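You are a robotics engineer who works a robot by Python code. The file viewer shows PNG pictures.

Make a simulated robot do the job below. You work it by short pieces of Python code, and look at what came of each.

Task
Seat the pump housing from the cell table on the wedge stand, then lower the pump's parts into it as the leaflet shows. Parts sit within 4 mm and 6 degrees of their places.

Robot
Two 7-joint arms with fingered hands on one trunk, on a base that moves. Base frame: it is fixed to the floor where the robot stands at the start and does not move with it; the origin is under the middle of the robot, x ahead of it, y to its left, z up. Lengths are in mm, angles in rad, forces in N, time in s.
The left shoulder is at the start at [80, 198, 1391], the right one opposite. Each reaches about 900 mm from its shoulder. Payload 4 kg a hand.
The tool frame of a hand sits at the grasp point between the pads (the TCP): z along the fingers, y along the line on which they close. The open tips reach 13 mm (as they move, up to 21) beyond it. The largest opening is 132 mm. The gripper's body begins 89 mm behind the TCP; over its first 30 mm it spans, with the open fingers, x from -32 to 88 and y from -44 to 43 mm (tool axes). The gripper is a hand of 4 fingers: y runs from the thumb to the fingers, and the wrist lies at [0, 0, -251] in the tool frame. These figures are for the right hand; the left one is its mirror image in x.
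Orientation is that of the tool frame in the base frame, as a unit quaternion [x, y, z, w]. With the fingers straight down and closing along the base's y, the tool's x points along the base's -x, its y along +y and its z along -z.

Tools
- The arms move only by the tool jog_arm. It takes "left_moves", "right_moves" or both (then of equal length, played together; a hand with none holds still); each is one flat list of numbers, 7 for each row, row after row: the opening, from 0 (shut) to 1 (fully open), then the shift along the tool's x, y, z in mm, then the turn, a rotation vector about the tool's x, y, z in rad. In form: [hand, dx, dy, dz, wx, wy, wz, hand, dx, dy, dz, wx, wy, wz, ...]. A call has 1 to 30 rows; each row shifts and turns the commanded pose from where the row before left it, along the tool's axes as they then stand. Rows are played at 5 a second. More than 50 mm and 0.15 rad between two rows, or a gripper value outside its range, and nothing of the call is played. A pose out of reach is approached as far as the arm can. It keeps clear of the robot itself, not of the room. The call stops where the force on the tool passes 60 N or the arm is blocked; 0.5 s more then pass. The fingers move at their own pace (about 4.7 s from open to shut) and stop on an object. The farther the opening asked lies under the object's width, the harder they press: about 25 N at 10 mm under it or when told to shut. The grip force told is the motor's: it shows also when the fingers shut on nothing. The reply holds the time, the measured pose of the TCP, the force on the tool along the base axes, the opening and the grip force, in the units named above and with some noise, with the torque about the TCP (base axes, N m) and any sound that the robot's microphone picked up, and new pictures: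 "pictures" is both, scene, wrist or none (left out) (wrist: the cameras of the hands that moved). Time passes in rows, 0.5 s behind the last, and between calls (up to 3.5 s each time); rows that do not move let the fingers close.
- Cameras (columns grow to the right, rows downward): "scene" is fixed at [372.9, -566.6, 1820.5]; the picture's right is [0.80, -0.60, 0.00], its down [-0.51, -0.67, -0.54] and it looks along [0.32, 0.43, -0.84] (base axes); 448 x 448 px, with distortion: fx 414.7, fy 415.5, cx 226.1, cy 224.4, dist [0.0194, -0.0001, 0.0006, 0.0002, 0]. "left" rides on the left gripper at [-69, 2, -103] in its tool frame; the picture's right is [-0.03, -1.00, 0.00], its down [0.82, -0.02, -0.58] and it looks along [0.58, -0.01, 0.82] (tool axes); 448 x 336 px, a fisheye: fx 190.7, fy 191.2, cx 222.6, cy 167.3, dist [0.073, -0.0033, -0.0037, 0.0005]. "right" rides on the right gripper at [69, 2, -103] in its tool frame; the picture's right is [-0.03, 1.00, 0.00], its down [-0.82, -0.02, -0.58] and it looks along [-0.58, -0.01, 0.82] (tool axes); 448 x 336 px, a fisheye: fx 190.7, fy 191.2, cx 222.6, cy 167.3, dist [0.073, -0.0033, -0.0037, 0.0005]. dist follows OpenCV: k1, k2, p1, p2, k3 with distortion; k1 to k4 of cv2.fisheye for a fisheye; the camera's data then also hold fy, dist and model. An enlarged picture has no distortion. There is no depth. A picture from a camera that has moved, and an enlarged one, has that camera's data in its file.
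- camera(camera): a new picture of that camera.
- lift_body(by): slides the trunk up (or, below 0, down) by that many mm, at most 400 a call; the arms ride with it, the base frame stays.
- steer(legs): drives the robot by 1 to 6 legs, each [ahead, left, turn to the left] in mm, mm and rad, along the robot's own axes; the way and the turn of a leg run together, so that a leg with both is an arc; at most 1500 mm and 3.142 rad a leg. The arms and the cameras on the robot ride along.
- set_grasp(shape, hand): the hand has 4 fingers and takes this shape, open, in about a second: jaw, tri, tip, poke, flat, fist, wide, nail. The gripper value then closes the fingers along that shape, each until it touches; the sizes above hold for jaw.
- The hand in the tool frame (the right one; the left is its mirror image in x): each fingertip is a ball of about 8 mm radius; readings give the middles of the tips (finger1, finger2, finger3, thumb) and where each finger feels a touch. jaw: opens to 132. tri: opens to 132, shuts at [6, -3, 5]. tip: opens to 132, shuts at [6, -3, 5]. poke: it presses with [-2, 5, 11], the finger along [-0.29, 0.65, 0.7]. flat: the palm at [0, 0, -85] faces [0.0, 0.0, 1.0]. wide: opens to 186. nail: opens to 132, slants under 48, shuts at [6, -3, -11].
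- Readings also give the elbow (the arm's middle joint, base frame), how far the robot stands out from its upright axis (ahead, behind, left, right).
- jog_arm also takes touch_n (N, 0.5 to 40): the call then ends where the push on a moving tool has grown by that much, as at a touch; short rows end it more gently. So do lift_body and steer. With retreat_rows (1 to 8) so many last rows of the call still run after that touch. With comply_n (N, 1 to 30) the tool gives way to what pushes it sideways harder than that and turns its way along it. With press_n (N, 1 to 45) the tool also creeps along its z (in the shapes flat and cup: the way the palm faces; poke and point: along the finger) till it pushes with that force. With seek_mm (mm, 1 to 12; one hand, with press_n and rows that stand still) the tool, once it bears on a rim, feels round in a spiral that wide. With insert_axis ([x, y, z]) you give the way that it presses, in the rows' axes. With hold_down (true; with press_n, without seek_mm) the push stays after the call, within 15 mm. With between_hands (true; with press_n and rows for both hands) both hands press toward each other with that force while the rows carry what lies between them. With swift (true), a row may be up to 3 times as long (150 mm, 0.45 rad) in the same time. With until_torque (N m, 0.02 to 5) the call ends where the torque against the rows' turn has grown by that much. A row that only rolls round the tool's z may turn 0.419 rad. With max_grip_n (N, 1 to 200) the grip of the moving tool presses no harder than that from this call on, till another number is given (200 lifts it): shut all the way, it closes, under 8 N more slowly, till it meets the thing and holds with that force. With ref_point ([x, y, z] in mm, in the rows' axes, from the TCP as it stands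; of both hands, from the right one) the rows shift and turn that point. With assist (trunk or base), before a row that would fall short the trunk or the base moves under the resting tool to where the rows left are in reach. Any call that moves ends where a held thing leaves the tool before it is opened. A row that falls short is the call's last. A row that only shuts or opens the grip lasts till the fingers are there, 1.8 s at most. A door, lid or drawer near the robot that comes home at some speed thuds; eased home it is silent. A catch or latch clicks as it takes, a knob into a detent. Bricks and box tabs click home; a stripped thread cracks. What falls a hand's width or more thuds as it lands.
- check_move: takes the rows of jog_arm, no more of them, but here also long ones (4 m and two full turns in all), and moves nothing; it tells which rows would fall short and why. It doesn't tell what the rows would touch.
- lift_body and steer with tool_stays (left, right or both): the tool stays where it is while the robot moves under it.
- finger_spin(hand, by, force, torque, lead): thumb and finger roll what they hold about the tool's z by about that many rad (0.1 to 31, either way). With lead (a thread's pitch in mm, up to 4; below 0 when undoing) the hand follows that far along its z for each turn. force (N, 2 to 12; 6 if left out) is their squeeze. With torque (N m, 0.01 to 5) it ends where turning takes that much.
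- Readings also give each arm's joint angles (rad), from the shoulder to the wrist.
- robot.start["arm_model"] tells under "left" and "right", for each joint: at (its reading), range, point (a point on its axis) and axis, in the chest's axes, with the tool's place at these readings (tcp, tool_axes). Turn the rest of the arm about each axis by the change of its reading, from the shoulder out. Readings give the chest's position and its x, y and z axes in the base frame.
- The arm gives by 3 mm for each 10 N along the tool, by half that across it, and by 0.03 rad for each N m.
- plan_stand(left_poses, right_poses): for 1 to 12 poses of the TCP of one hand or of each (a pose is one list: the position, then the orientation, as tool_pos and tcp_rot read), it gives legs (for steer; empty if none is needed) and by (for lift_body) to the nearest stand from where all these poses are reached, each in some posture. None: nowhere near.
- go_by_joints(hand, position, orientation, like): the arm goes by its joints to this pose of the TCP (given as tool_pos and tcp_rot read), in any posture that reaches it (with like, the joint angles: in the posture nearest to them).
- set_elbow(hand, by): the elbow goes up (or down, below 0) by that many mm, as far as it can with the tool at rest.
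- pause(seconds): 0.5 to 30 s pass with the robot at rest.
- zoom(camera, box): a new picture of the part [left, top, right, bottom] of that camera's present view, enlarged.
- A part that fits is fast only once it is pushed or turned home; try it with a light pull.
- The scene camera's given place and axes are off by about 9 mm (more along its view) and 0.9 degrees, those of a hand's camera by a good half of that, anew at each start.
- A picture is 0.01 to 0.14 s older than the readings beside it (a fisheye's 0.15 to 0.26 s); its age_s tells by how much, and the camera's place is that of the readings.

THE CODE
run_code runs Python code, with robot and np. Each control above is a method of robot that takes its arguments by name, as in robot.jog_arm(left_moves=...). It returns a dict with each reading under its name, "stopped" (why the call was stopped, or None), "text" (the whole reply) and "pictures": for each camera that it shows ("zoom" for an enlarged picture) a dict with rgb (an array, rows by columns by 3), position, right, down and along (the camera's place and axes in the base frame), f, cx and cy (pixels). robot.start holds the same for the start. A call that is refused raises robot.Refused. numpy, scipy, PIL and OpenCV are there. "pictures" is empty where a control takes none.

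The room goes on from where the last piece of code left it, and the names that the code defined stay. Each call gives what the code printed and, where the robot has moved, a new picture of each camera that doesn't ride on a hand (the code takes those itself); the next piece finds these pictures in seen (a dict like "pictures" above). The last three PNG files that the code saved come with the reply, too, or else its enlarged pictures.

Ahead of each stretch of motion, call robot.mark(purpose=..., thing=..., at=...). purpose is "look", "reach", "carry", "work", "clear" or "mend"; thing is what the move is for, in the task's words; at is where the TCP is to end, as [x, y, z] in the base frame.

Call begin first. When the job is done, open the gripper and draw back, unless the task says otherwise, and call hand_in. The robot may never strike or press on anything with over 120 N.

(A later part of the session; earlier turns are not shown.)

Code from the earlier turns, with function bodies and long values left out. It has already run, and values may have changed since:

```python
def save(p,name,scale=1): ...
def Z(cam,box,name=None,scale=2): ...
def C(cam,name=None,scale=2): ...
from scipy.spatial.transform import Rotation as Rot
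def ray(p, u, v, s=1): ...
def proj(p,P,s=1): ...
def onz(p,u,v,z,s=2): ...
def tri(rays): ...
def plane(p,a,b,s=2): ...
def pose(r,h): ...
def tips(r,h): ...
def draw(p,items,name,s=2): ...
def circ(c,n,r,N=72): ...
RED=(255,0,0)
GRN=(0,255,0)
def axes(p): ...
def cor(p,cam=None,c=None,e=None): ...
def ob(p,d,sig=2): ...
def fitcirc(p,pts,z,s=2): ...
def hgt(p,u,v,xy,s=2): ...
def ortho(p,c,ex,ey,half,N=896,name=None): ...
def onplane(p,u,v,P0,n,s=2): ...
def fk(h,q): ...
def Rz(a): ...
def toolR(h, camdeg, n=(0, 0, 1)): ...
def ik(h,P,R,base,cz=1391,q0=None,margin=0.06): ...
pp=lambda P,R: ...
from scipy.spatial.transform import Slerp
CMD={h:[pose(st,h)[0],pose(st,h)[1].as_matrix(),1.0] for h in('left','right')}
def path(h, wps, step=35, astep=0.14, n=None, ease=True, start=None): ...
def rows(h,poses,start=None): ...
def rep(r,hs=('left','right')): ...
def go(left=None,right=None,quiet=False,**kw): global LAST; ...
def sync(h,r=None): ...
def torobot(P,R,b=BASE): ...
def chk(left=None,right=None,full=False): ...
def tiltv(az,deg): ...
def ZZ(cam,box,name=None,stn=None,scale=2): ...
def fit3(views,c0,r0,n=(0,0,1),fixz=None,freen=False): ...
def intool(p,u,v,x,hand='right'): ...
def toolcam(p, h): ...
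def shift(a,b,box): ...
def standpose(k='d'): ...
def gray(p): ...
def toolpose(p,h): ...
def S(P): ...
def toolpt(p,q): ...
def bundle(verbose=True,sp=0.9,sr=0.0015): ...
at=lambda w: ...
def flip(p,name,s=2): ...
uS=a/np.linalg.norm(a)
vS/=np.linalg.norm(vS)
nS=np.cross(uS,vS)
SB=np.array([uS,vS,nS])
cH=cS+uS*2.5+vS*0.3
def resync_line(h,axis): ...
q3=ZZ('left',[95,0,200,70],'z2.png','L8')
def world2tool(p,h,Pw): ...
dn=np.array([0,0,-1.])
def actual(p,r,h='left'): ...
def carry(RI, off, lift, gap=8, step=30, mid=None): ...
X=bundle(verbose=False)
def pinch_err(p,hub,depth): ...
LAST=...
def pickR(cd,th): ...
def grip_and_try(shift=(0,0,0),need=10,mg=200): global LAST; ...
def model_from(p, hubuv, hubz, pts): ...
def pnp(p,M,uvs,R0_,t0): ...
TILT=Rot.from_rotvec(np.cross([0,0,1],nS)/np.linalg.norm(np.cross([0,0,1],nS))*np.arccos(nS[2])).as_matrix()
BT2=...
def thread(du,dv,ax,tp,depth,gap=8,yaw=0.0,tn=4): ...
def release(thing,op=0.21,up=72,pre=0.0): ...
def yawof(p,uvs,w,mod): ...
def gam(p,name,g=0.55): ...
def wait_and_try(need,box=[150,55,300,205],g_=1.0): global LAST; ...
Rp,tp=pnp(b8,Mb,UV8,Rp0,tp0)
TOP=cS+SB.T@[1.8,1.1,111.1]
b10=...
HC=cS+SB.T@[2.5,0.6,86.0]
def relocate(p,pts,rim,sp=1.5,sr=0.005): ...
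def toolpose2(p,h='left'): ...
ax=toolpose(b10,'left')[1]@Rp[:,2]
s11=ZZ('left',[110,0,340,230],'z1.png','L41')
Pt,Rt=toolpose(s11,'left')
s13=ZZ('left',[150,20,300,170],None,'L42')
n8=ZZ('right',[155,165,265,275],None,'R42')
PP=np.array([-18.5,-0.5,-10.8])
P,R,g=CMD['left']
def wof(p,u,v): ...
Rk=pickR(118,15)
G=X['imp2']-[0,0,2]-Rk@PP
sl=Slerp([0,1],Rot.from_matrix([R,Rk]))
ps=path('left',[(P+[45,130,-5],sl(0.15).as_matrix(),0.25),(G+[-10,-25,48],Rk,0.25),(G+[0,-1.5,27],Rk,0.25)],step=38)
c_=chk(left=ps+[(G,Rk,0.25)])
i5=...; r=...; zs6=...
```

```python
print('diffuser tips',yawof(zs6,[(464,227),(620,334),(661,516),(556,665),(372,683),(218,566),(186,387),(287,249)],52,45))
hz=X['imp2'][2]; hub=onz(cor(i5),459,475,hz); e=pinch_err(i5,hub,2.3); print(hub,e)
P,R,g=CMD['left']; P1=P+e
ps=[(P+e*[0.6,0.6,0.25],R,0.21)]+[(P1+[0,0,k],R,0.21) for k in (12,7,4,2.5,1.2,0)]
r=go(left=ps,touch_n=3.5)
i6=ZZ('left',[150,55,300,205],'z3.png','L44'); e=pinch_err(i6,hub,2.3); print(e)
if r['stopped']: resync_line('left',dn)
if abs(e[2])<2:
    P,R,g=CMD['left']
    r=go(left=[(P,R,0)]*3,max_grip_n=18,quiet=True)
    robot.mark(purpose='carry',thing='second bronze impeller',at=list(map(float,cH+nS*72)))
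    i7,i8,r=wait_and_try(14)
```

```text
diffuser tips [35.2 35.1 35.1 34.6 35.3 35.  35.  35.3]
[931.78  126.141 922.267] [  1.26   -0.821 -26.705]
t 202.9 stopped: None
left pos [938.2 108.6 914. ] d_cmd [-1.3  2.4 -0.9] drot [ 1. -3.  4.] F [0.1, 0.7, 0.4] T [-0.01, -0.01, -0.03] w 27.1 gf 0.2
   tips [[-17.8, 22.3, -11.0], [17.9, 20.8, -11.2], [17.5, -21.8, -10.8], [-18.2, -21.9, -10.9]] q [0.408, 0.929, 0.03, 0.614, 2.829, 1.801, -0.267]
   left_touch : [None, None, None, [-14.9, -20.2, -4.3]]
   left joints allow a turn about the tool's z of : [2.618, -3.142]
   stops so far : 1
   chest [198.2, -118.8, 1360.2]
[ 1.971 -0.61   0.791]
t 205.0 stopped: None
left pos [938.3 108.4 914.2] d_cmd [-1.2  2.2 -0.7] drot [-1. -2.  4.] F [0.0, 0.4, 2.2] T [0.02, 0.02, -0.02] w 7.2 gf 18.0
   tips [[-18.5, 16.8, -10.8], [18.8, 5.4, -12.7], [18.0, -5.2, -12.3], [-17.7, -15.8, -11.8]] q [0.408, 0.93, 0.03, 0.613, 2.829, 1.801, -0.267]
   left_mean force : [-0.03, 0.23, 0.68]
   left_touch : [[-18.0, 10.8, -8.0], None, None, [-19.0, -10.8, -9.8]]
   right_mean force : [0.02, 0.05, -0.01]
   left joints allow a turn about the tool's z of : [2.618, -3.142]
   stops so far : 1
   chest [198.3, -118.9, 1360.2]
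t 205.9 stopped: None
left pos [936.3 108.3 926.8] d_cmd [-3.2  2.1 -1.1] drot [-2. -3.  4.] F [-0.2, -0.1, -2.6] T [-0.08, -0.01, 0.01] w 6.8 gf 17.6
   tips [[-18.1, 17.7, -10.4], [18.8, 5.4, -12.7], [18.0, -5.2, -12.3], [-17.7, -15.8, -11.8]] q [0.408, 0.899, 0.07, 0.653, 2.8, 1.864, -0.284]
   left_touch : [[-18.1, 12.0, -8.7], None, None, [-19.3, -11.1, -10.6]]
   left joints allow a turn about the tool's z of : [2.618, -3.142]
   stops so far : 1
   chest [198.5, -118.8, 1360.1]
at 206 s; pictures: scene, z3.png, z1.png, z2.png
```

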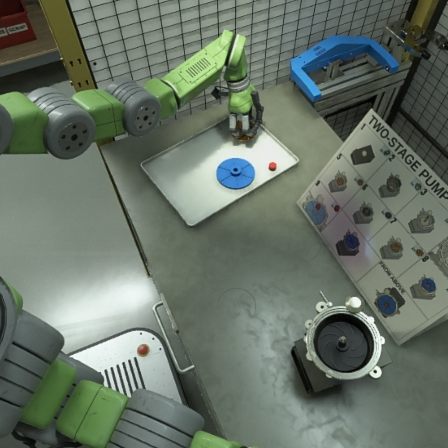

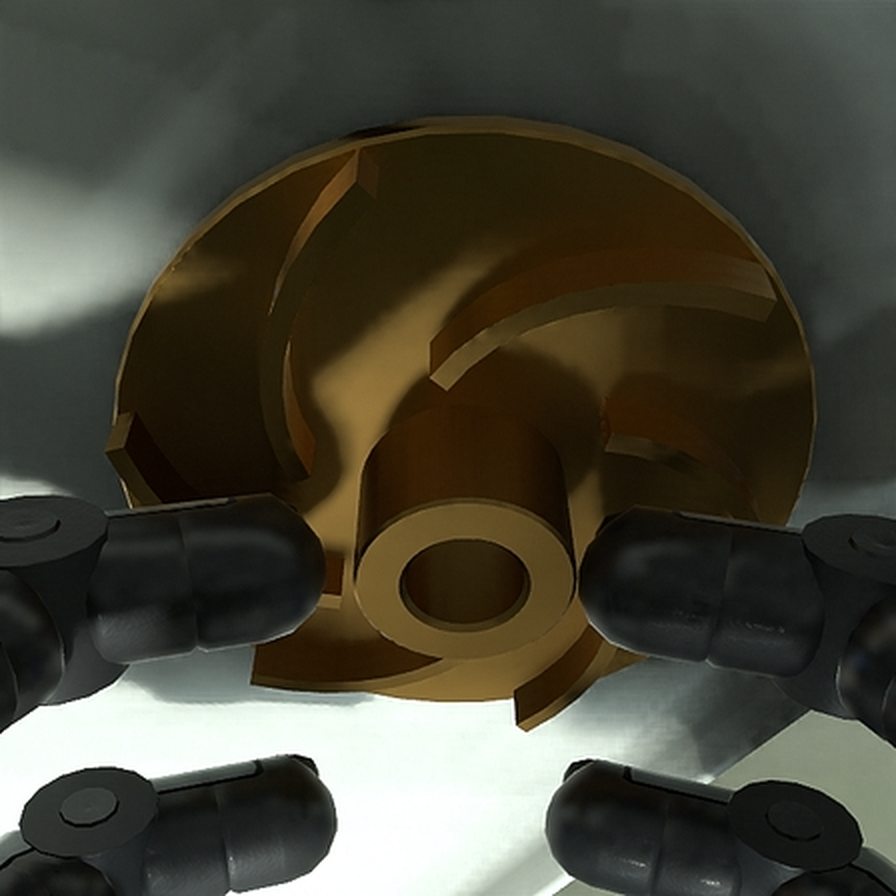

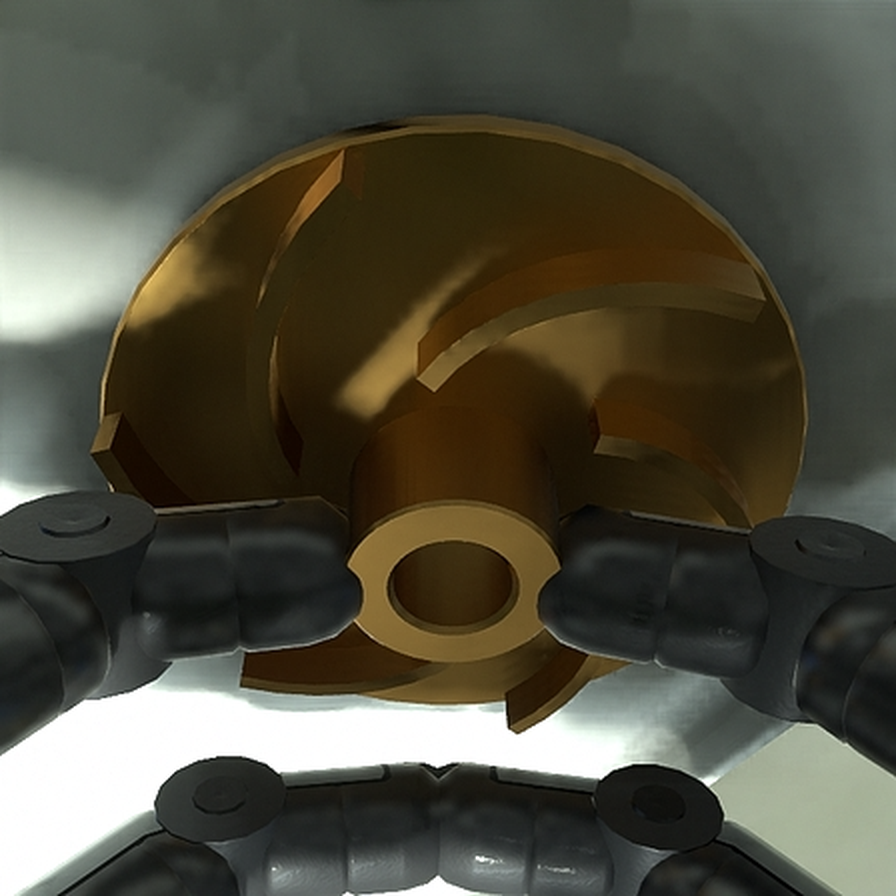

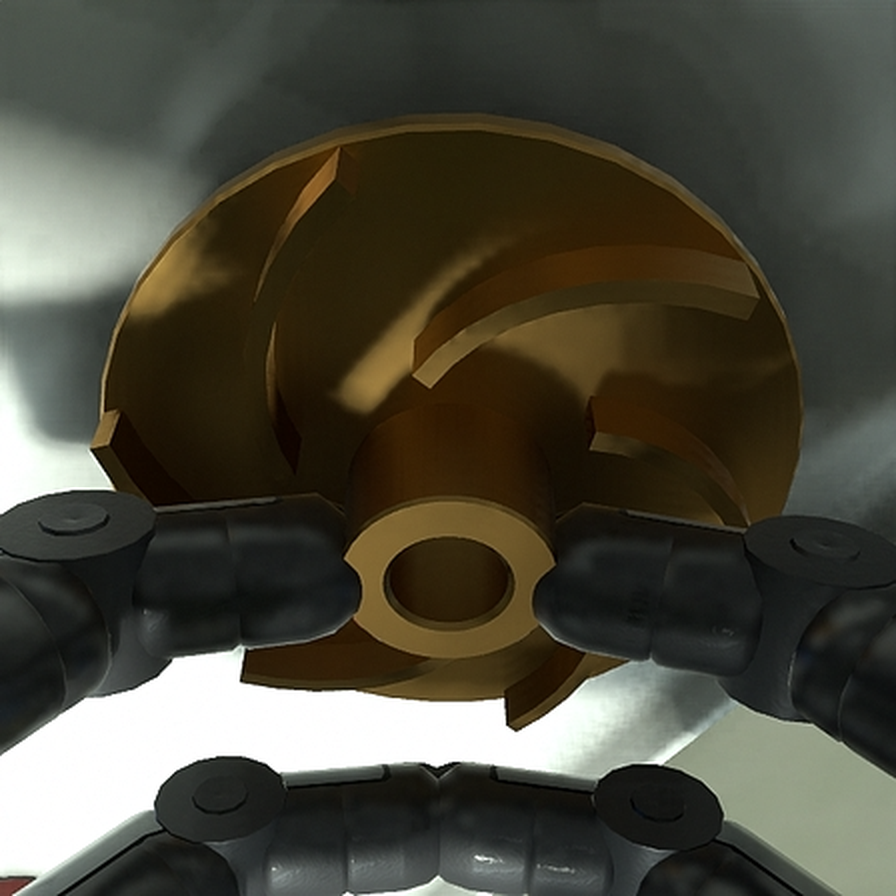

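```python
ref=[(445,390),(107,449),(525,731),(767,320),(775,298),(251,682)]
c0,M2=model_from(i6,(465,586),hz,[(u,v,hz-9.5) for u,v in ref]+[(465,586,hz)])
print(np.c_[np.hypot(M2[:,0],M2[:,1]),np.degrees(np.arctan2(M2[:,1],M2[:,0]))%60].round(1).tolist())
Pt,Rt=toolpose(i6,'left'); Rp0,tp0=Rt.T,Rt.T@(c0-Pt); print(tp0)
Rp,tp=pnp(i8,M2,[(428,387),(91,446),(515,730),(752,320),(760,298),(241,676),(449,583)],Rp0,tp0)
CMD['left'][0]=CMD['left'][0]-uS*2.1-vS*0.6
RI=TILT@Rz(np.radians(5.5))@Rp.T; off=tp+Rp@[0,0,-18.5]
ps=carry(RI,off,25); c_=chk(left=ps); print(len(ps),c_, chk(left=ps[::3]+[(ps[-1][0]-nS*62,RI,0)]))
def look_over(tag,hdisc,rdisc,g_=1.0):
    a=ZZ('left',[150,55,300,205],None,'L'+tag); gam(a,'z1.png',g_); Pt,Rt=toolpose(a,'left'); print(S(Pt+Rt@off),S(pose(LAST,'left')[0]+Rt@off),S(TOP))
    n=ZZ('right',BT2,None,'R'+tag); b=ZZ('left',[110,0,340,200],None,'L'+tag)
    hubw=Pt+Rt@tp; ax=Rt@Rp[:,2]
    draw(cor(n),[('line',circ(hubw,ax,7.1),GRN),('line',circ(hubw-ax*hdisc,ax,rdisc),GRN),('line',circ(TOP-nS*11.8,nS,6),RED),('pt',X['lug1s'],RED)],'z2.png')
    draw(cor(b),[('pt',X['lug0s'],RED),('pt',X['lug1s'],RED),('pt',X['d0'],RED),('line',circ(HC,nS,65.4),RED)],'z3.png')
    return a,n,b
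if c_.startswith('every'):
    r=go(left=ps)
    i9,n10,i10=look_over('50',16,39.8)
```

```text
[[17.7, 7.3], [38.7, 14.4], [39.4, 14.1], [37.1, 12.5], [38.7, 14.7], [39.0, 14.8], [0.0, 0.0]]
[-18.548  -1.327 -14.012]
  pnp t [-18.78   0.42 -14.21] drot deg [ 1.  -0.6  0. ] rms 0.9
26 every row is in reach every row is in reach
t 212.2 stopped: None
left pos [ 673.3 -519.  1097.6] d_cmd [1.9 1.3 0.1] drot [-2.  6.  1.] F [0.2, -0.7, -1.1] T [-0.03, -0.01, -0.02] w 6.7 gf 17.7
   tips [[-18.1, 17.7, -10.4], [18.8, 5.4, -12.7], [18.0, -5.2, -12.3], [-17.7, -15.8, -11.8]] q [-0.848, 0.853, 0.168, 1.115, 2.281, 2.089, 0.876]
   left_touch : [[-17.6, 13.0, -9.8], None, None, [-18.9, -10.7, -9.7]]
   left joints allow a turn about the tool's z of : [4.014, -2.094]
   stops so far : 1
   chest [196.8, -122.3, 1357.6]
[  3.796   3.261 118.335] [  3.189   2.897 118.903] [  1.8   1.1 111.1]
at 212 s; pictures: scene, z1.png, z2.png, z3.png
```

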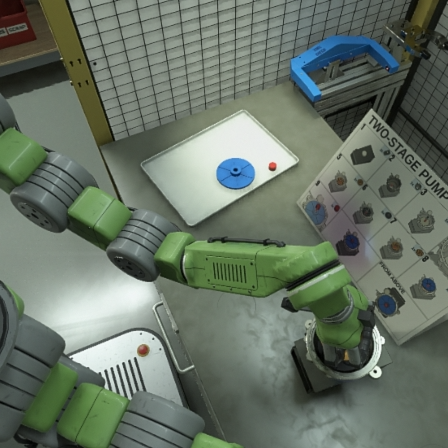

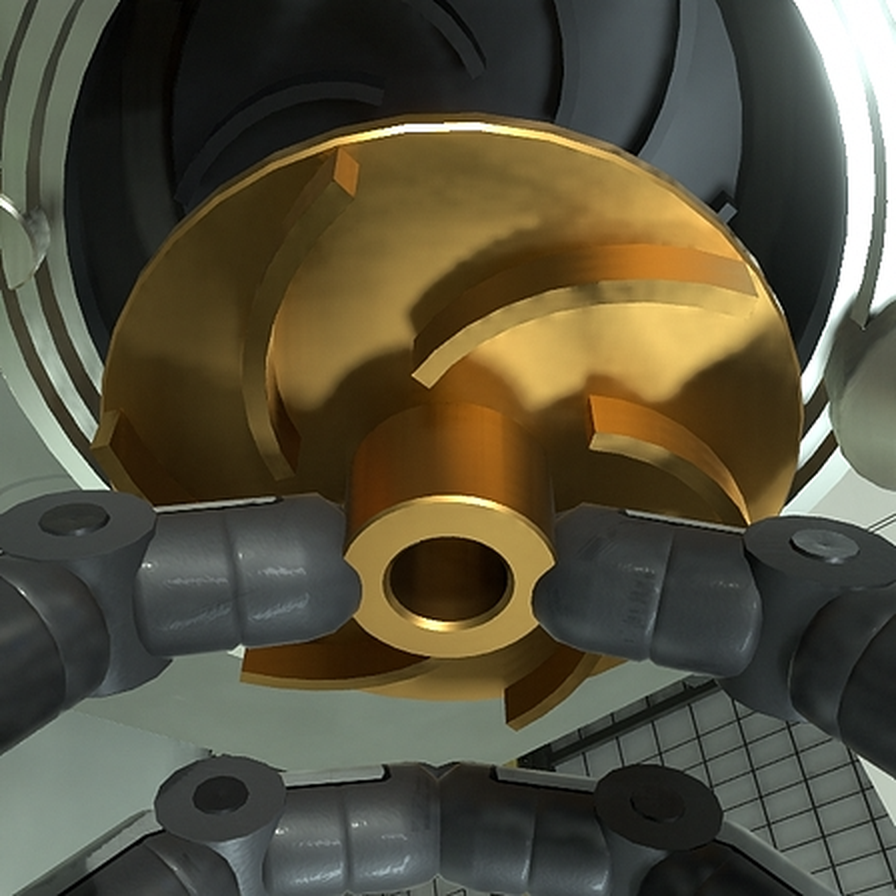

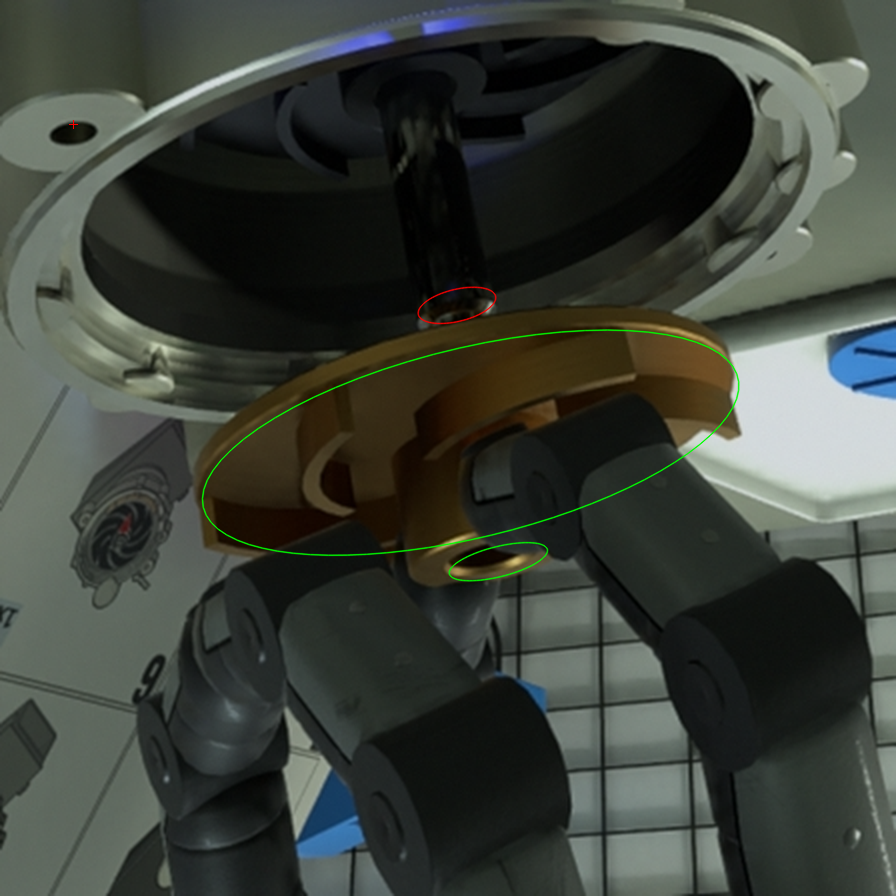

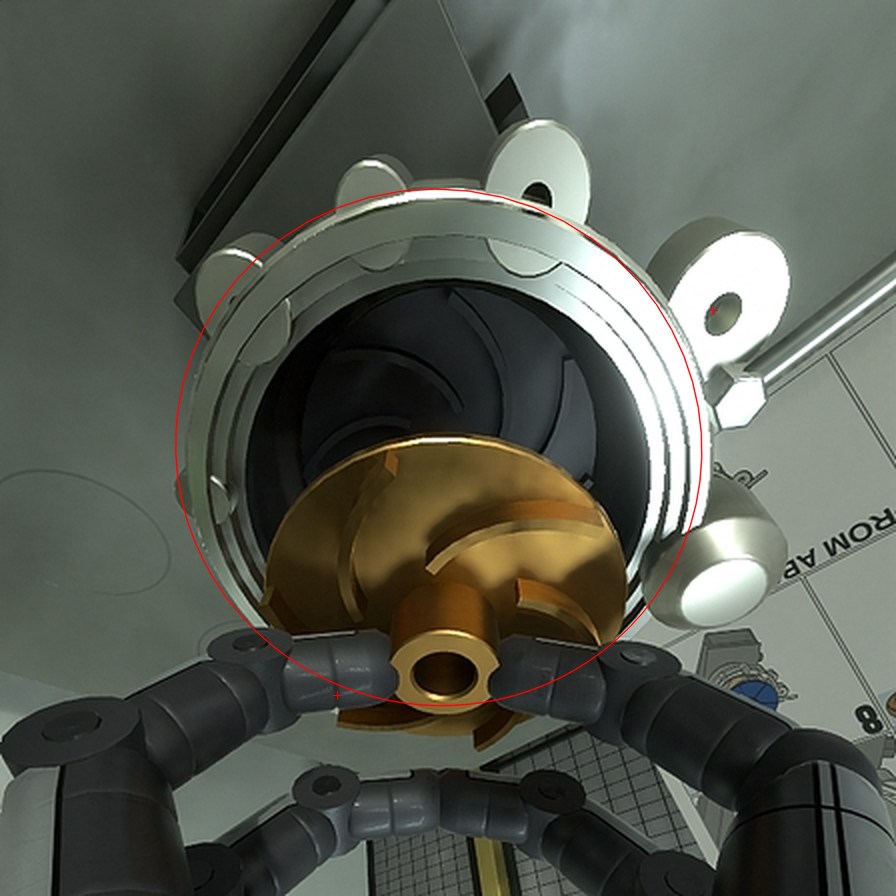

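```python
relocate(i10,dict(lug0s=(722,313),d3=(173,299)),[(186,450),(711,450),(440,188),(228,595)])
Pt,Rt=toolpose2(i10); bot=S(Pt+Rt@off); print(bot)
e1=np.array([-0.93,0.37]); e2=np.array([0.37,0.93])
o=bot[:2]-S(TOP)[:2]; print(o@e1,o@e2); o=-1.3*e1+(o@e2)*e2; print(o)
ax=toolpose(i10,'left')[1]@Rp[:,2]; print(np.degrees(SB@ax)[:2])
r=thread(-o[0],-o[1],ax,tp,56,gap=7,tn=4)
s11=ZZ('left',[110,0,340,230],'z1.png','L51'); Pt,Rt=toolpose(s11,'left'); print(S(Pt+Rt@tp),S(pose(r,'left')[0]+Rt@tp))
n8=ZZ('right',[155,165,265,275],None,'R51'); flip(n8,'z2.png')
```

```text
reloc [-0.7 -0.7 -0.1] [ 1.4  8.  -3.4] res [ 0.4  0.1 -1.3 -0.1 -0.6  0.4  1.2  1.3]
[  2.457   2.072 117.973]
-0.25106771366745784 1.1472147424925059
[1.633 0.586]
[0.19  0.206]
t 215.8 stopped: None
left pos [ 683.7 -521.4 1040.5] d_cmd [ 2.1  2.8 -2. ] drot [-1. -1.  1.] F [0.3, -0.9, -1.5] T [0.0, -0.02, -0.04] w 6.6 gf 18.4
   tips [[-18.1, 17.7, -10.4], [18.8, 5.4, -12.7], [18.0, -5.2, -12.3], [-17.7, -15.8, -11.8]] q [-0.84, 0.84, 0.087, 1.073, 2.382, 1.887, 0.991]
   left_touch : [[-17.7, 11.8, -8.7], None, None, [-18.5, -11.2, -9.7]]
   left joints allow a turn about the tool's z of : [4.014, -1.92]
   stops so far : 1
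   chest [196.6, -122.5, 1357.5]
[ 1.222  4.253 81.564] [ 0.787  3.817 79.336]
at 216 s; pictures: scene, z1.png, z2.png
```

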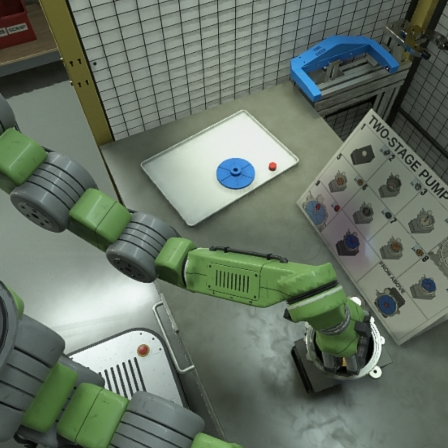

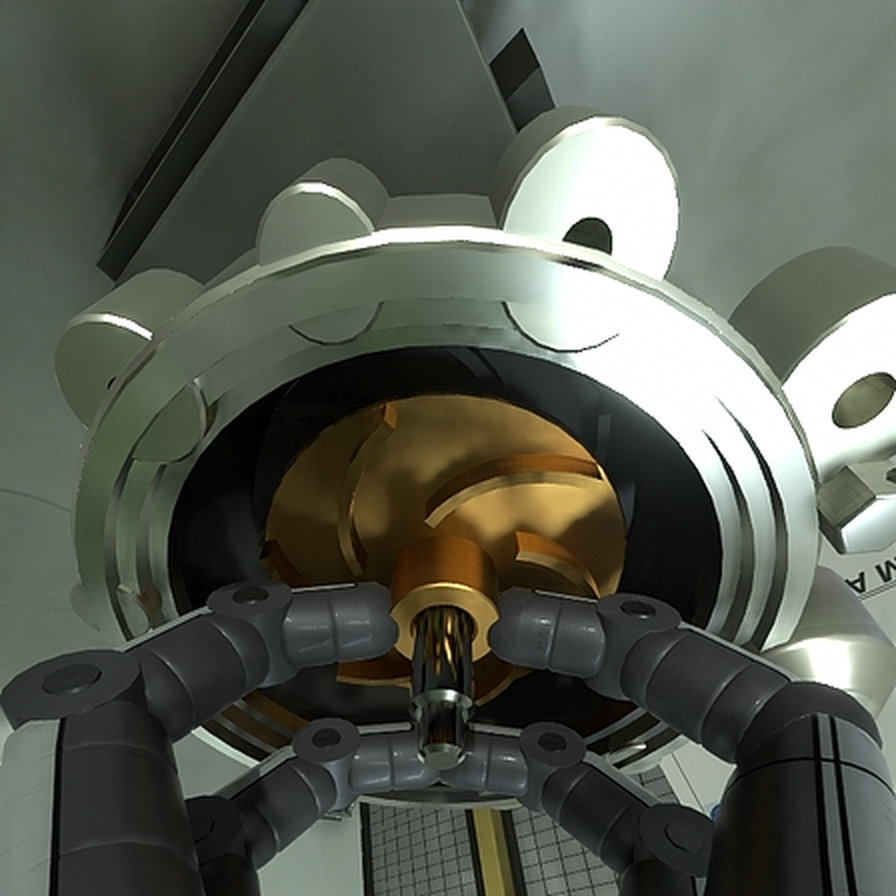

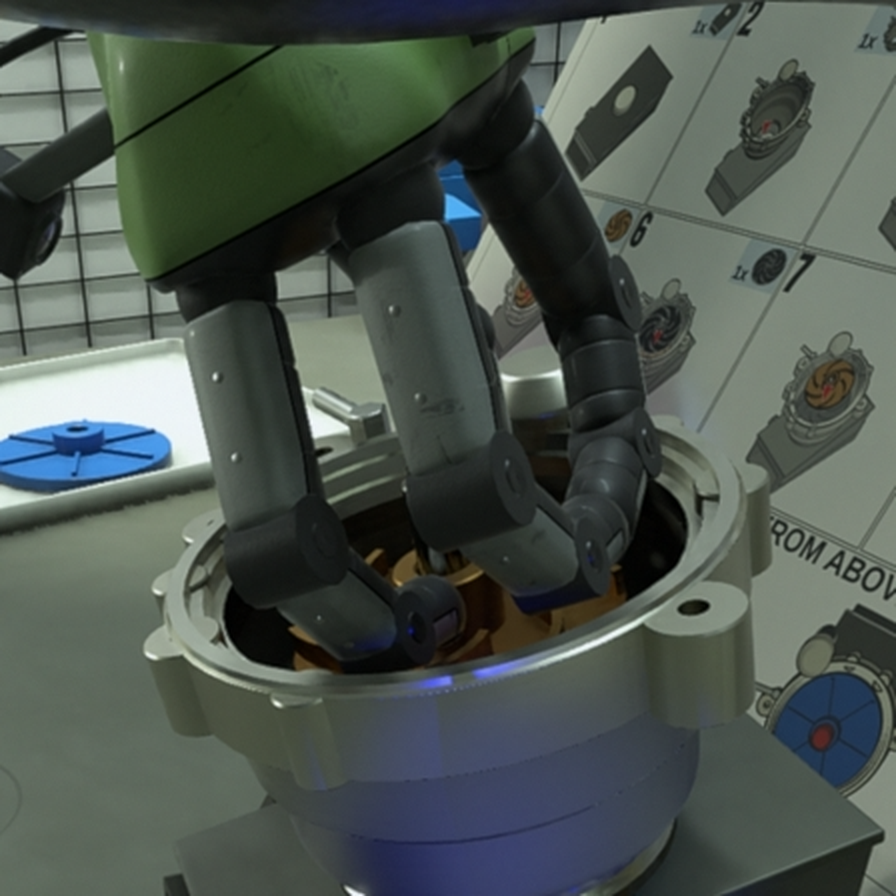

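```python
r=release('second bronze impeller',op=0.195,up=62)
n8=ZZ('right',[155,165,265,275],None,'R52'); gam(n8,'z3.png',0.7)
P,R,g=CMD['left']; CMD['left'][0]=P=P+uS*1.5+vS*1.5
Rk=pickR(120,15); G=X['cover']-[0,0,1.5]-Rk@PP; sl=Slerp([0,1],Rot.from_matrix([R,Rk]))
ps=path('left',[(P+[35,130,-5],sl(0.2).as_matrix(),0.3),(G+[-5,-25,48],Rk,0.3),(G+[0,0,27],Rk,0.3)],step=38)
c_=chk(left=ps+[(G,Rk,0.3)]); print(c_)
if c_.startswith('every') and S(pose(r,'left')[0])[2]>125:
    robot.mark(purpose='reach',thing='blue cover',at=list(map(float,G)))
    r=go(left=ps)
    v5=ZZ('left',[140,40,310,210],'z1.png','L53'); print(toolpose(v5,'left')[0])
    zs7=ZZ('scene',[300,300,390,390],'z2.png')
```

```text
t 217.7 stopped: None
left pos [ 682.1 -522.9 1041.9] d_cmd [ 0.5  1.3 -0.6] drot [-1. -3. -3.] F [-3.4, 0.3, 0.6] T [0.01, -0.14, -0.01] w 25.7 gf 0.0
   tips [[-18.3, 20.9, -11.0], [18.2, 20.0, -11.1], [18.4, -19.7, -10.8], [-18.1, -20.8, -11.1]] q [-0.841, 0.838, 0.089, 1.075, 2.381, 1.887, 0.993]
   left_mean force : [-1.22, -0.23, 0.21]
   left_touch : [None, [19.0, 46.4, -9.9], [19.3, -46.4, -11.8], None]
   right_mean force : [-0.05, -0.05, 0.03]
   left joints allow a turn about the tool's z of : [4.014, -1.92]
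   stops so far : 1
   chest [196.1, -121.8, 1357.8]
t 219.1 stopped: None
left pos [ 670.1 -520.1 1102.3] d_cmd [ 1.7 -0.1 -0.7] drot [-2. -3. -1.] F [-0.1, 0.1, -0.5] T [0.0, 0.02, -0.01] w 26.2 gf 0.1
   tips [[-18.3, 20.9, -11.0], [18.1, 21.3, -10.4], [17.9, -21.0, -10.0], [-18.1, -20.8, -11.1]] q [-0.857, 0.848, 0.19, 1.112, 2.258, 2.105, 0.867]
   left joints allow a turn about the tool's z of : [4.014, -2.094]
   stops so far : 1
   chest [197.1, -122.6, 1358.1]
every row is in reach
t 223.0 stopped: None
left pos [825.9  -1.1 943.2] d_cmd [-0.2  1.2 -0.4] drot [ 2. -1.  6.] F [-0.4, 0.0, -0.2] T [-0.06, -0.02, 0.02] w 38.0 gf 0.1
   tips [[-18.0, 28.1, -11.9], [18.1, 27.5, -11.1], [17.8, -28.0, -10.8], [-17.3, -27.6, -10.9]] q [0.222, 0.281, 0.407, 1.325, 2.485, 2.375, -0.278]
   left joints allow a turn about the tool's z of : [2.793, -3.316]
   stops so far : 1
   chest [198.6, -119.7, 1358.1]
[825.062  -2.621 942.774]
at 223 s; pictures: scene, z3.png, z1.png, z2.png
```

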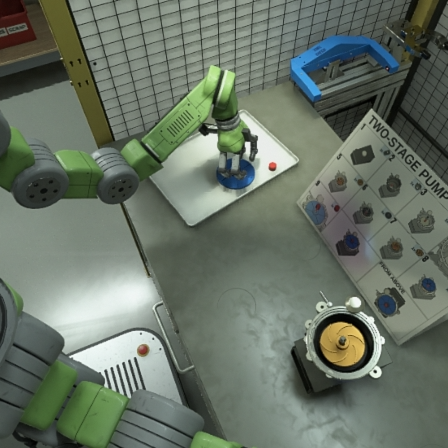

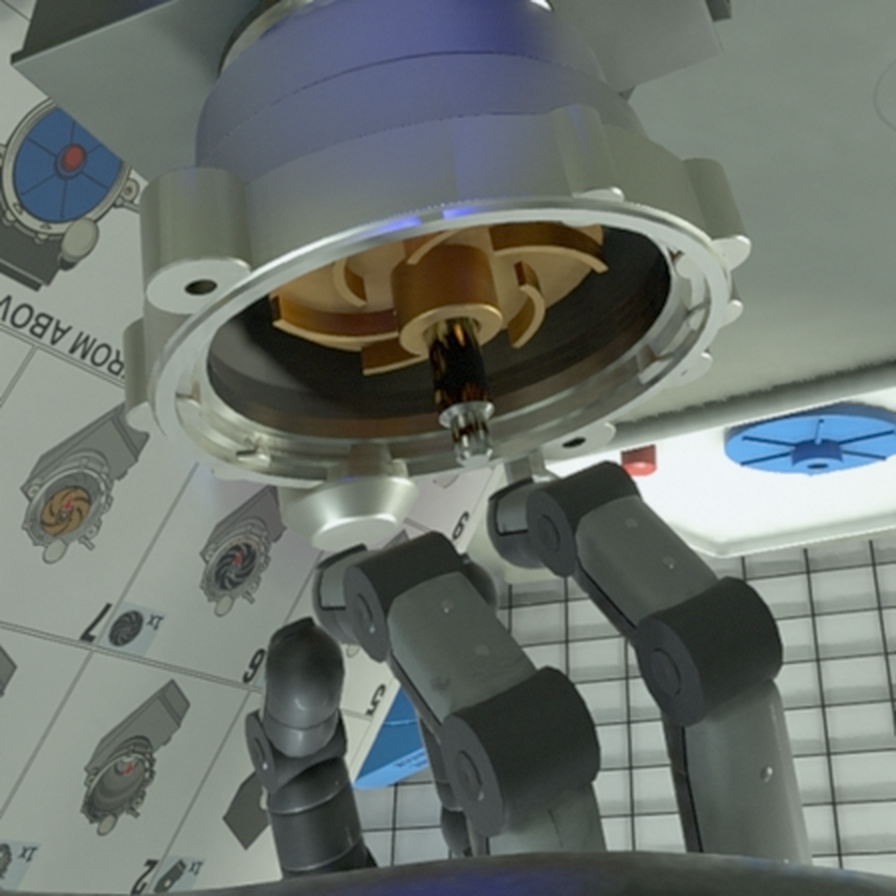

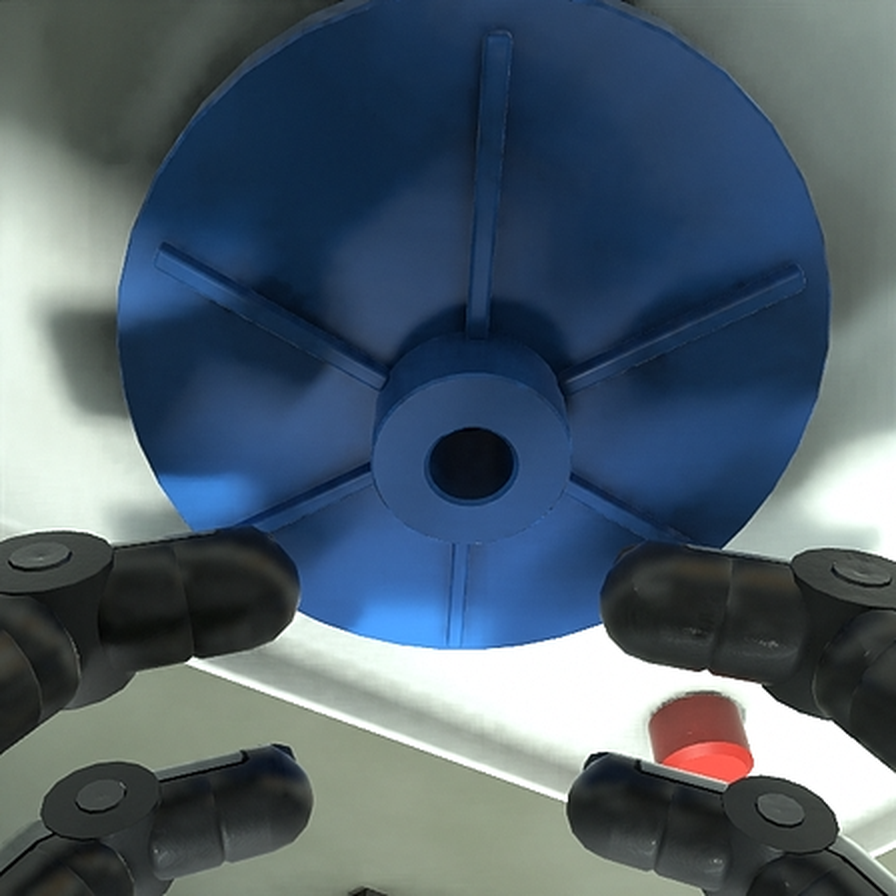

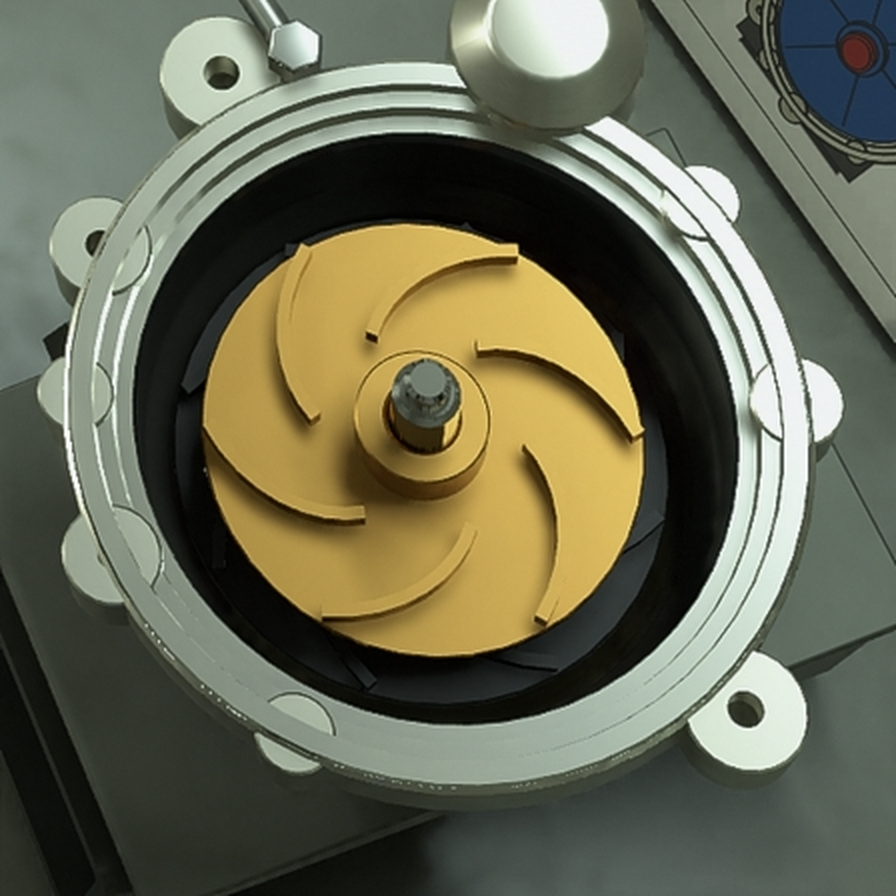

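```python
print('top',wof(n8,474,460),'imp2 hub',wof(n8,450,330),'tips',yawof(zs7,[(306,246),(518,250),(638,430),(541,619),(323,610),(208,426)],68,60))
hz=X['cover'][2]; hub=onz(cor(v5),471,465,hz); e=pinch_err(v5,hub,2.0); print(hub,e,fitcirc(v5,[(371,460),(571,460),(471,373),(471,543)],hz-0.3))
P,R,g=CMD['left']; P1=P+e
ps=[(P+e*[0.6,0.6,0.25],R,0.27)]+[(P1+[0,0,k],R,0.27) for k in (12,7,4,2.5,1.2,0)]
r=go(left=ps,touch_n=3.5)
v6=ZZ('left',[135,40,315,220],'z3.png','L54'); e=pinch_err(v6,hub,2.0); print(e)
if r['stopped']: resync_line('left',dn)
if abs(e[2])<2:
    P,R,g=CMD['left']
    r=go(left=[(P,R,0)]*3,max_grip_n=18,quiet=True)
    robot.mark(purpose='carry',thing='blue cover',at=list(map(float,cH+nS*92)))
    v7,v8,r=wait_and_try(14,box=[135,40,315,220])
```

```text
top 111.3 imp2 hub 80.2 tips [19.3 19.1 20.1 19.  19.5 20.3]
[816.364  18.478 923.771] [  1.298   3.006 -26.646] (array([816.545,  18.153, 923.471]), np.float64(29.3))
t 225.5 stopped: None
left pos [825.    0.6 915.9] d_cmd [-2.4 -0.1 -1.1] drot [ 2. -1.  6.] F [0.1, 0.5, -0.2] T [0.01, 0.02, -0.03] w 35.4 gf 0.1
   tips [[-18.0, 25.8, -11.2], [17.9, 26.1, -11.2], [18.7, -26.4, -10.9], [-17.8, -26.8, -10.5]] q [0.227, 0.288, 0.346, 1.311, 2.559, 2.26, -0.22]
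   left joints allow a turn about the tool's z of : [2.793, -3.142]
   stops so far : 1
   chest [198.7, -119.9, 1358.1]
[-0.31  -0.451  0.222]
t 228.1 stopped: None
left pos [825.    0.7 916. ] d_cmd [-2.4  0.  -1. ] drot [ 2. -1.  6.] F [-0.5, 0.9, 0.8] T [0.0, -0.01, 0.02] w 10.4 gf 18.1
   tips [[-17.3, 21.4, -10.9], [18.0, 5.1, -10.7], [18.0, -5.2, -10.9], [-18.2, -18.7, -10.7]] q [0.227, 0.288, 0.346, 1.309, 2.559, 2.26, -0.222]
   left_mean force : [-0.18, -0.04, -0.03]
   left_touch : [[-16.5, 15.5, -7.4], None, None, [-16.9, -14.0, -9.6]]
   right_mean force : [0.05, 0.06, 0.06]
   left joints allow a turn about the tool's z of : [2.793, -3.142]
   stops so far : 1
   chest [198.6, -119.8, 1358.1]
t 229.1 stopped: None
left pos [825.9   2.1 928.9] d_cmd [-1.5  1.4 -1.1] drot [ 2. -1.  6.] F [1.3, 0.8, -0.5] T [0.03, -0.03, -0.01] w 9.9 gf 18.1
   tips [[-18.1, 21.3, -9.7], [18.0, 5.1, -10.7], [18.0, -5.2, -10.9], [-17.9, -17.7, -11.5]] q [0.229, 0.286, 0.375, 1.316, 2.525, 2.314, -0.25]
   left_touch : [[-17.1, 16.3, -6.8], None, None, [-18.0, -12.9, -10.1]]
   left joints allow a turn about the tool's z of : [2.793, -3.316]
   stops so far : 1
   chest [198.8, -119.9, 1358.1]
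at 229 s; pictures: scene, z3.png, z1.png, z2.png
```

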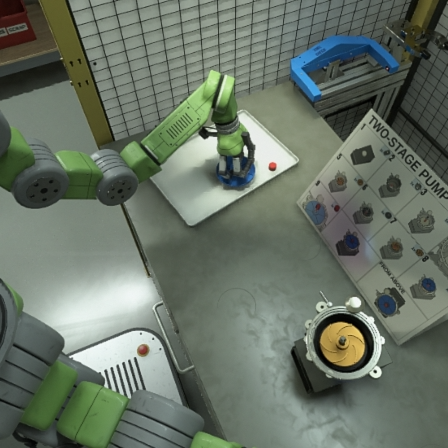

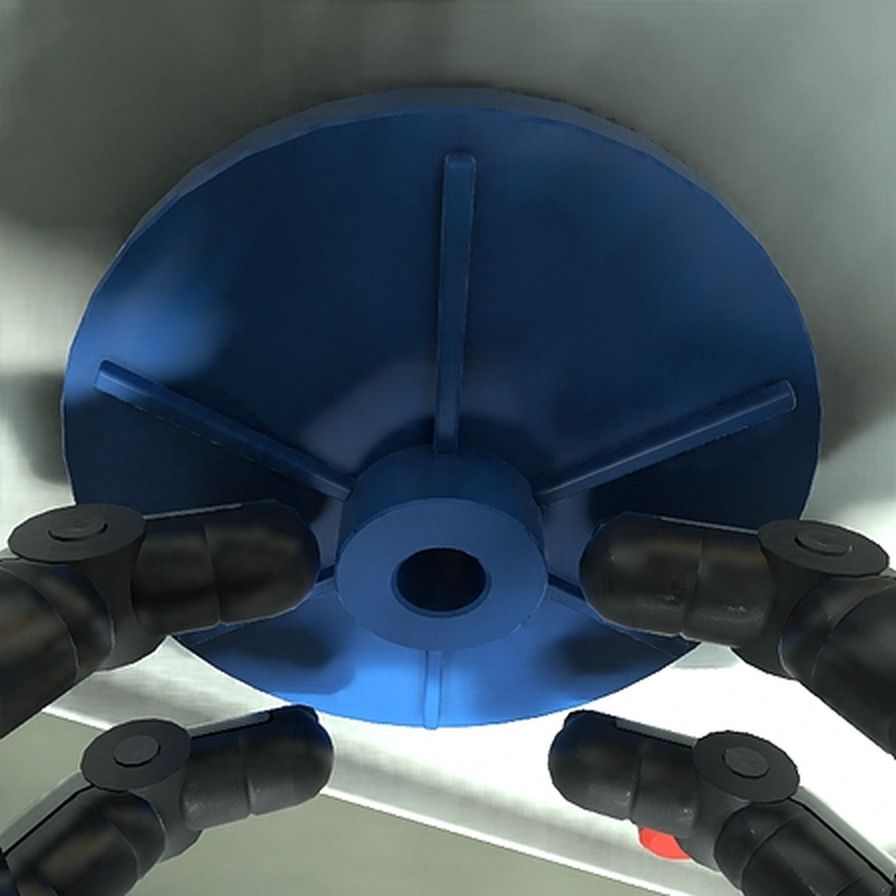

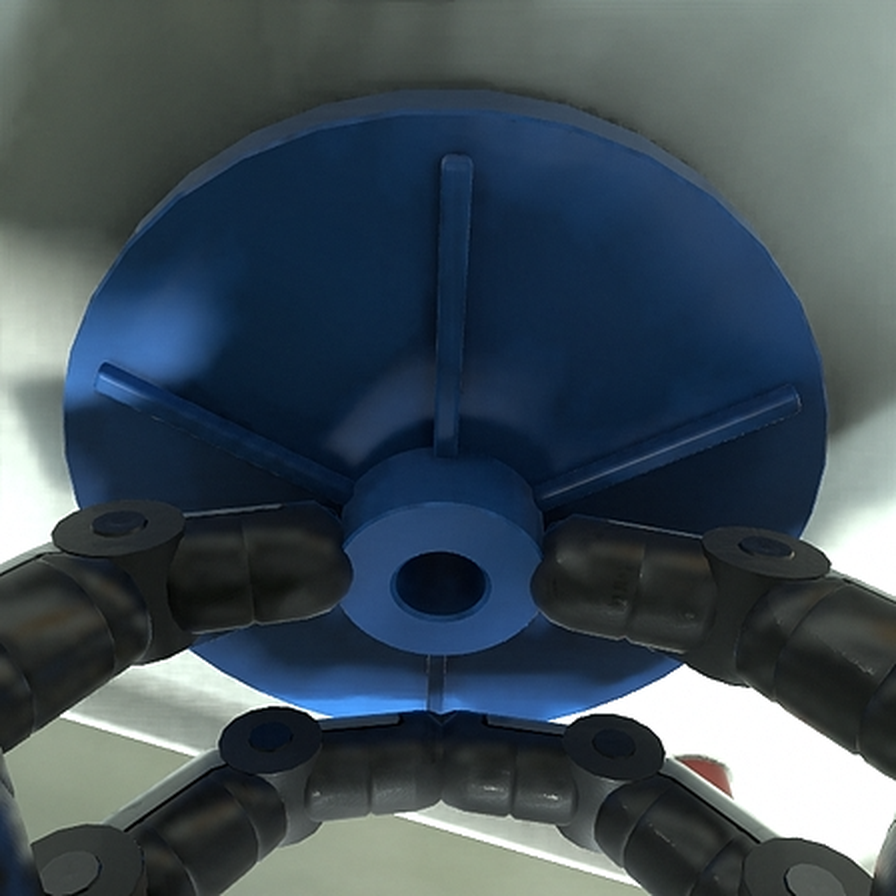

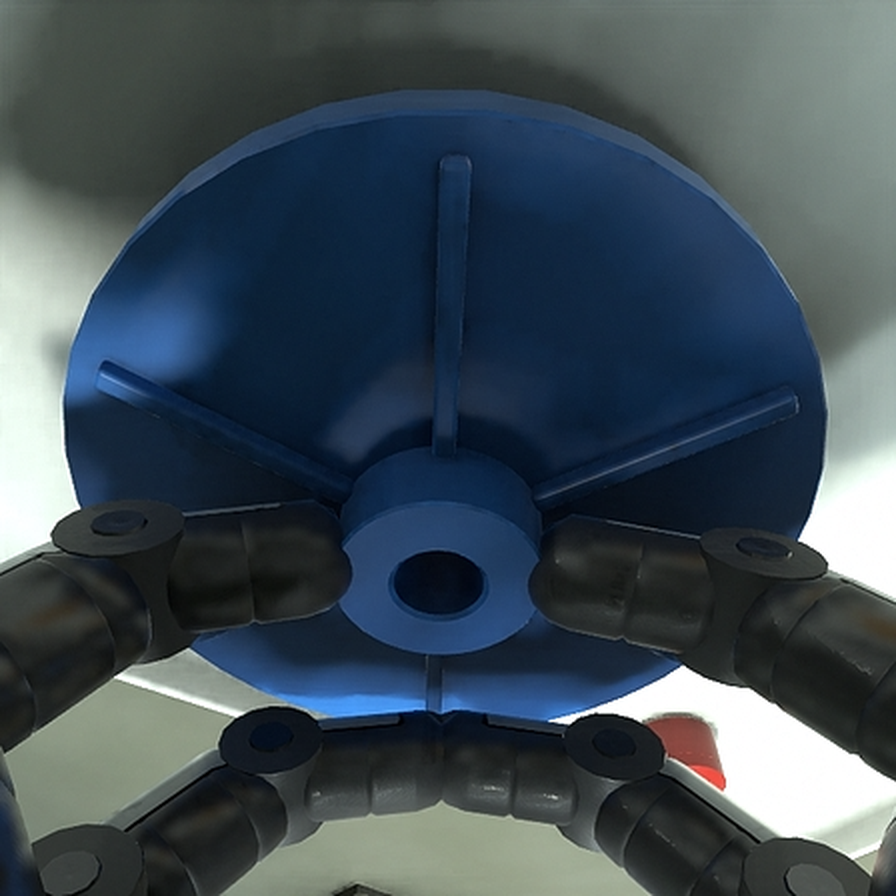

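```python
import inspect
hz=X['cover'][2]
c0,M=model_from(v6,(441,582),hz,[(460,155,913.4),(99,376,913.4),(791,395,913.4)])
Pt,Rt=toolpose(v6,'left'); Rp0,tp0=Rt.T,Rt.T@(c0-Pt)
print(c0,M,tp0)
```

```text
[816.095  16.608 923.771] [[-24.488  42.065 -10.371]
 [-48.383  -0.954 -10.371]
 [ 24.75   41.828 -10.371]] [-16.27    1.164 -12.51 ]
at 229 s; pictures: none, as the robot has not moved
```

```python
M2=np.vstack([[0,0,0],M])
Rp,tp=pnp(v8,M2,[(438,585),(455,157),(100,375),(794,401)],Rp0,tp0)
RI=TILT@Rot.from_rotvec([0,0,np.radians(12)]).as_matrix()@Rp.T; off=tp+Rp@np.array([0,0,-20.])
ps=carry(RI,off,25)
for p in ps: print((p[0]+p[1]@off).round(0), S(p[0]+p[1]@off).round(0))
print(chk(left=ps))
print(TILT, uS, vS)
sc=ZZ('scene',[250,190,420,360+30],'z1.png','scene')
```

```text
pnp t [-16.11   1.57 -13.03] drot deg [ 1.9  0.2 -0. ] rms 0.1
[817.  15. 935.] [-43. 541. -24.]
[814.   7. 955.] [-39. 534.  -4.]
[811.  -5. 973.] [-34. 521.  13.]
[805. -21. 990.] [-31. 504.  30.]
[ 799.  -41. 1006.] [-27. 482.  45.]
[ 791.  -65. 1021.] [-24. 458.  60.]
[ 783.  -91. 1035.] [-20. 430.  74.]
[ 773. -120. 1048.] [-17. 400.  87.]
[ 764. -151. 1061.] [-14. 368.  99.]
[ 753. -183. 1071.] [-12. 334. 109.]
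[ 743. -216. 1081.] [ -9. 299. 119.]
[ 732. -250. 1089.] [ -7. 264. 127.]
[ 722. -283. 1096.] [ -5. 229. 133.]
[ 712. -316. 1102.] [ -4. 194. 138.]
[ 702. -348. 1105.] [ -2. 161. 142.]
[ 693. -379. 1108.] [ -1. 129. 144.]
[ 685. -407. 1108.] [ -0.  99. 144.]
[ 675. -438. 1106.] [ -1.  67. 142.]
[ 666. -468. 1103.] [ -1.  36. 139.]
[ 662. -493. 1096.] [  2.  11. 132.]
[ 662. -503. 1084.] [  2.   1. 119.]
every row is in reach
[[ 0.977  0.007 -0.213]
 [ 0.007  0.998  0.069]
 [ 0.213 -0.069  0.975]] [ 0.927 -0.3    0.223] [ 0.308  0.951 -0.   ]
at 229 s; pictures: scene, z1.png
```

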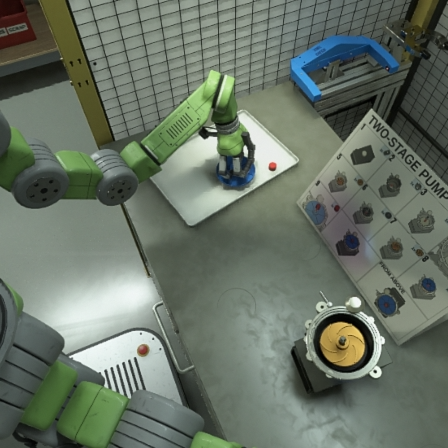

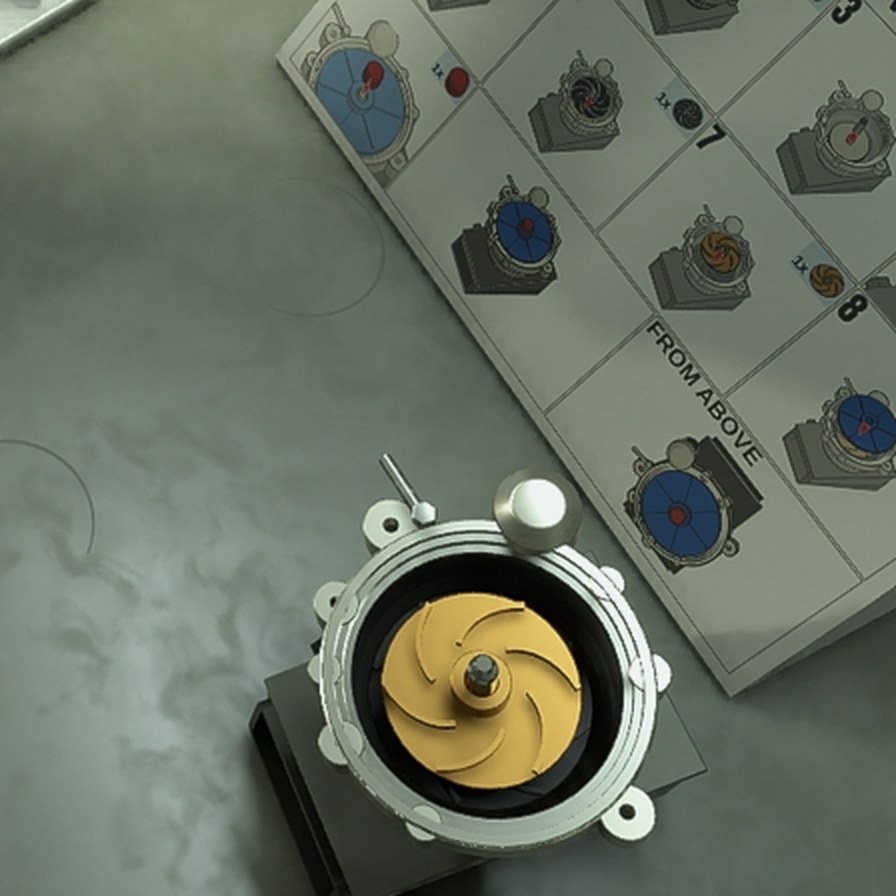

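```python
robot.mark(purpose='carry',thing='blue cover',at=list(map(float,ps[-1][0]-nS*39)))
r=go(left=ps)
w1,w2,w3=look_over('60',12,54)
```

```text
t 233.9 stopped: None
left pos [ 670.1 -515.4 1098.8] d_cmd [-2.2 -0.1 -0.2] drot [1. 2. 0.] F [0.2, 0.2, -0.8] T [0.02, -0.02, -0.01] w 9.6 gf 17.3
   tips [[-18.1, 21.3, -9.7], [18.0, 5.1, -10.7], [18.0, -5.2, -10.9], [-17.9, -17.7, -11.5]] q [-0.862, 0.866, 0.141, 1.138, 2.224, 2.124, 1.004]
   left_touch : [[-17.4, 16.6, -7.3], None, None, [-18.4, -14.3, -10.2]]
   left joints allow a turn about the tool's z of : [4.189, -1.92]
   stops so far : 1
   chest [198.0, -122.6, 1358.2]
[  0.924   1.395 119.922] [ -0.312   0.299 119.384] [  1.8   1.1 111.1]
at 234 s; pictures: scene, z1.png, z2.png, z3.png
```

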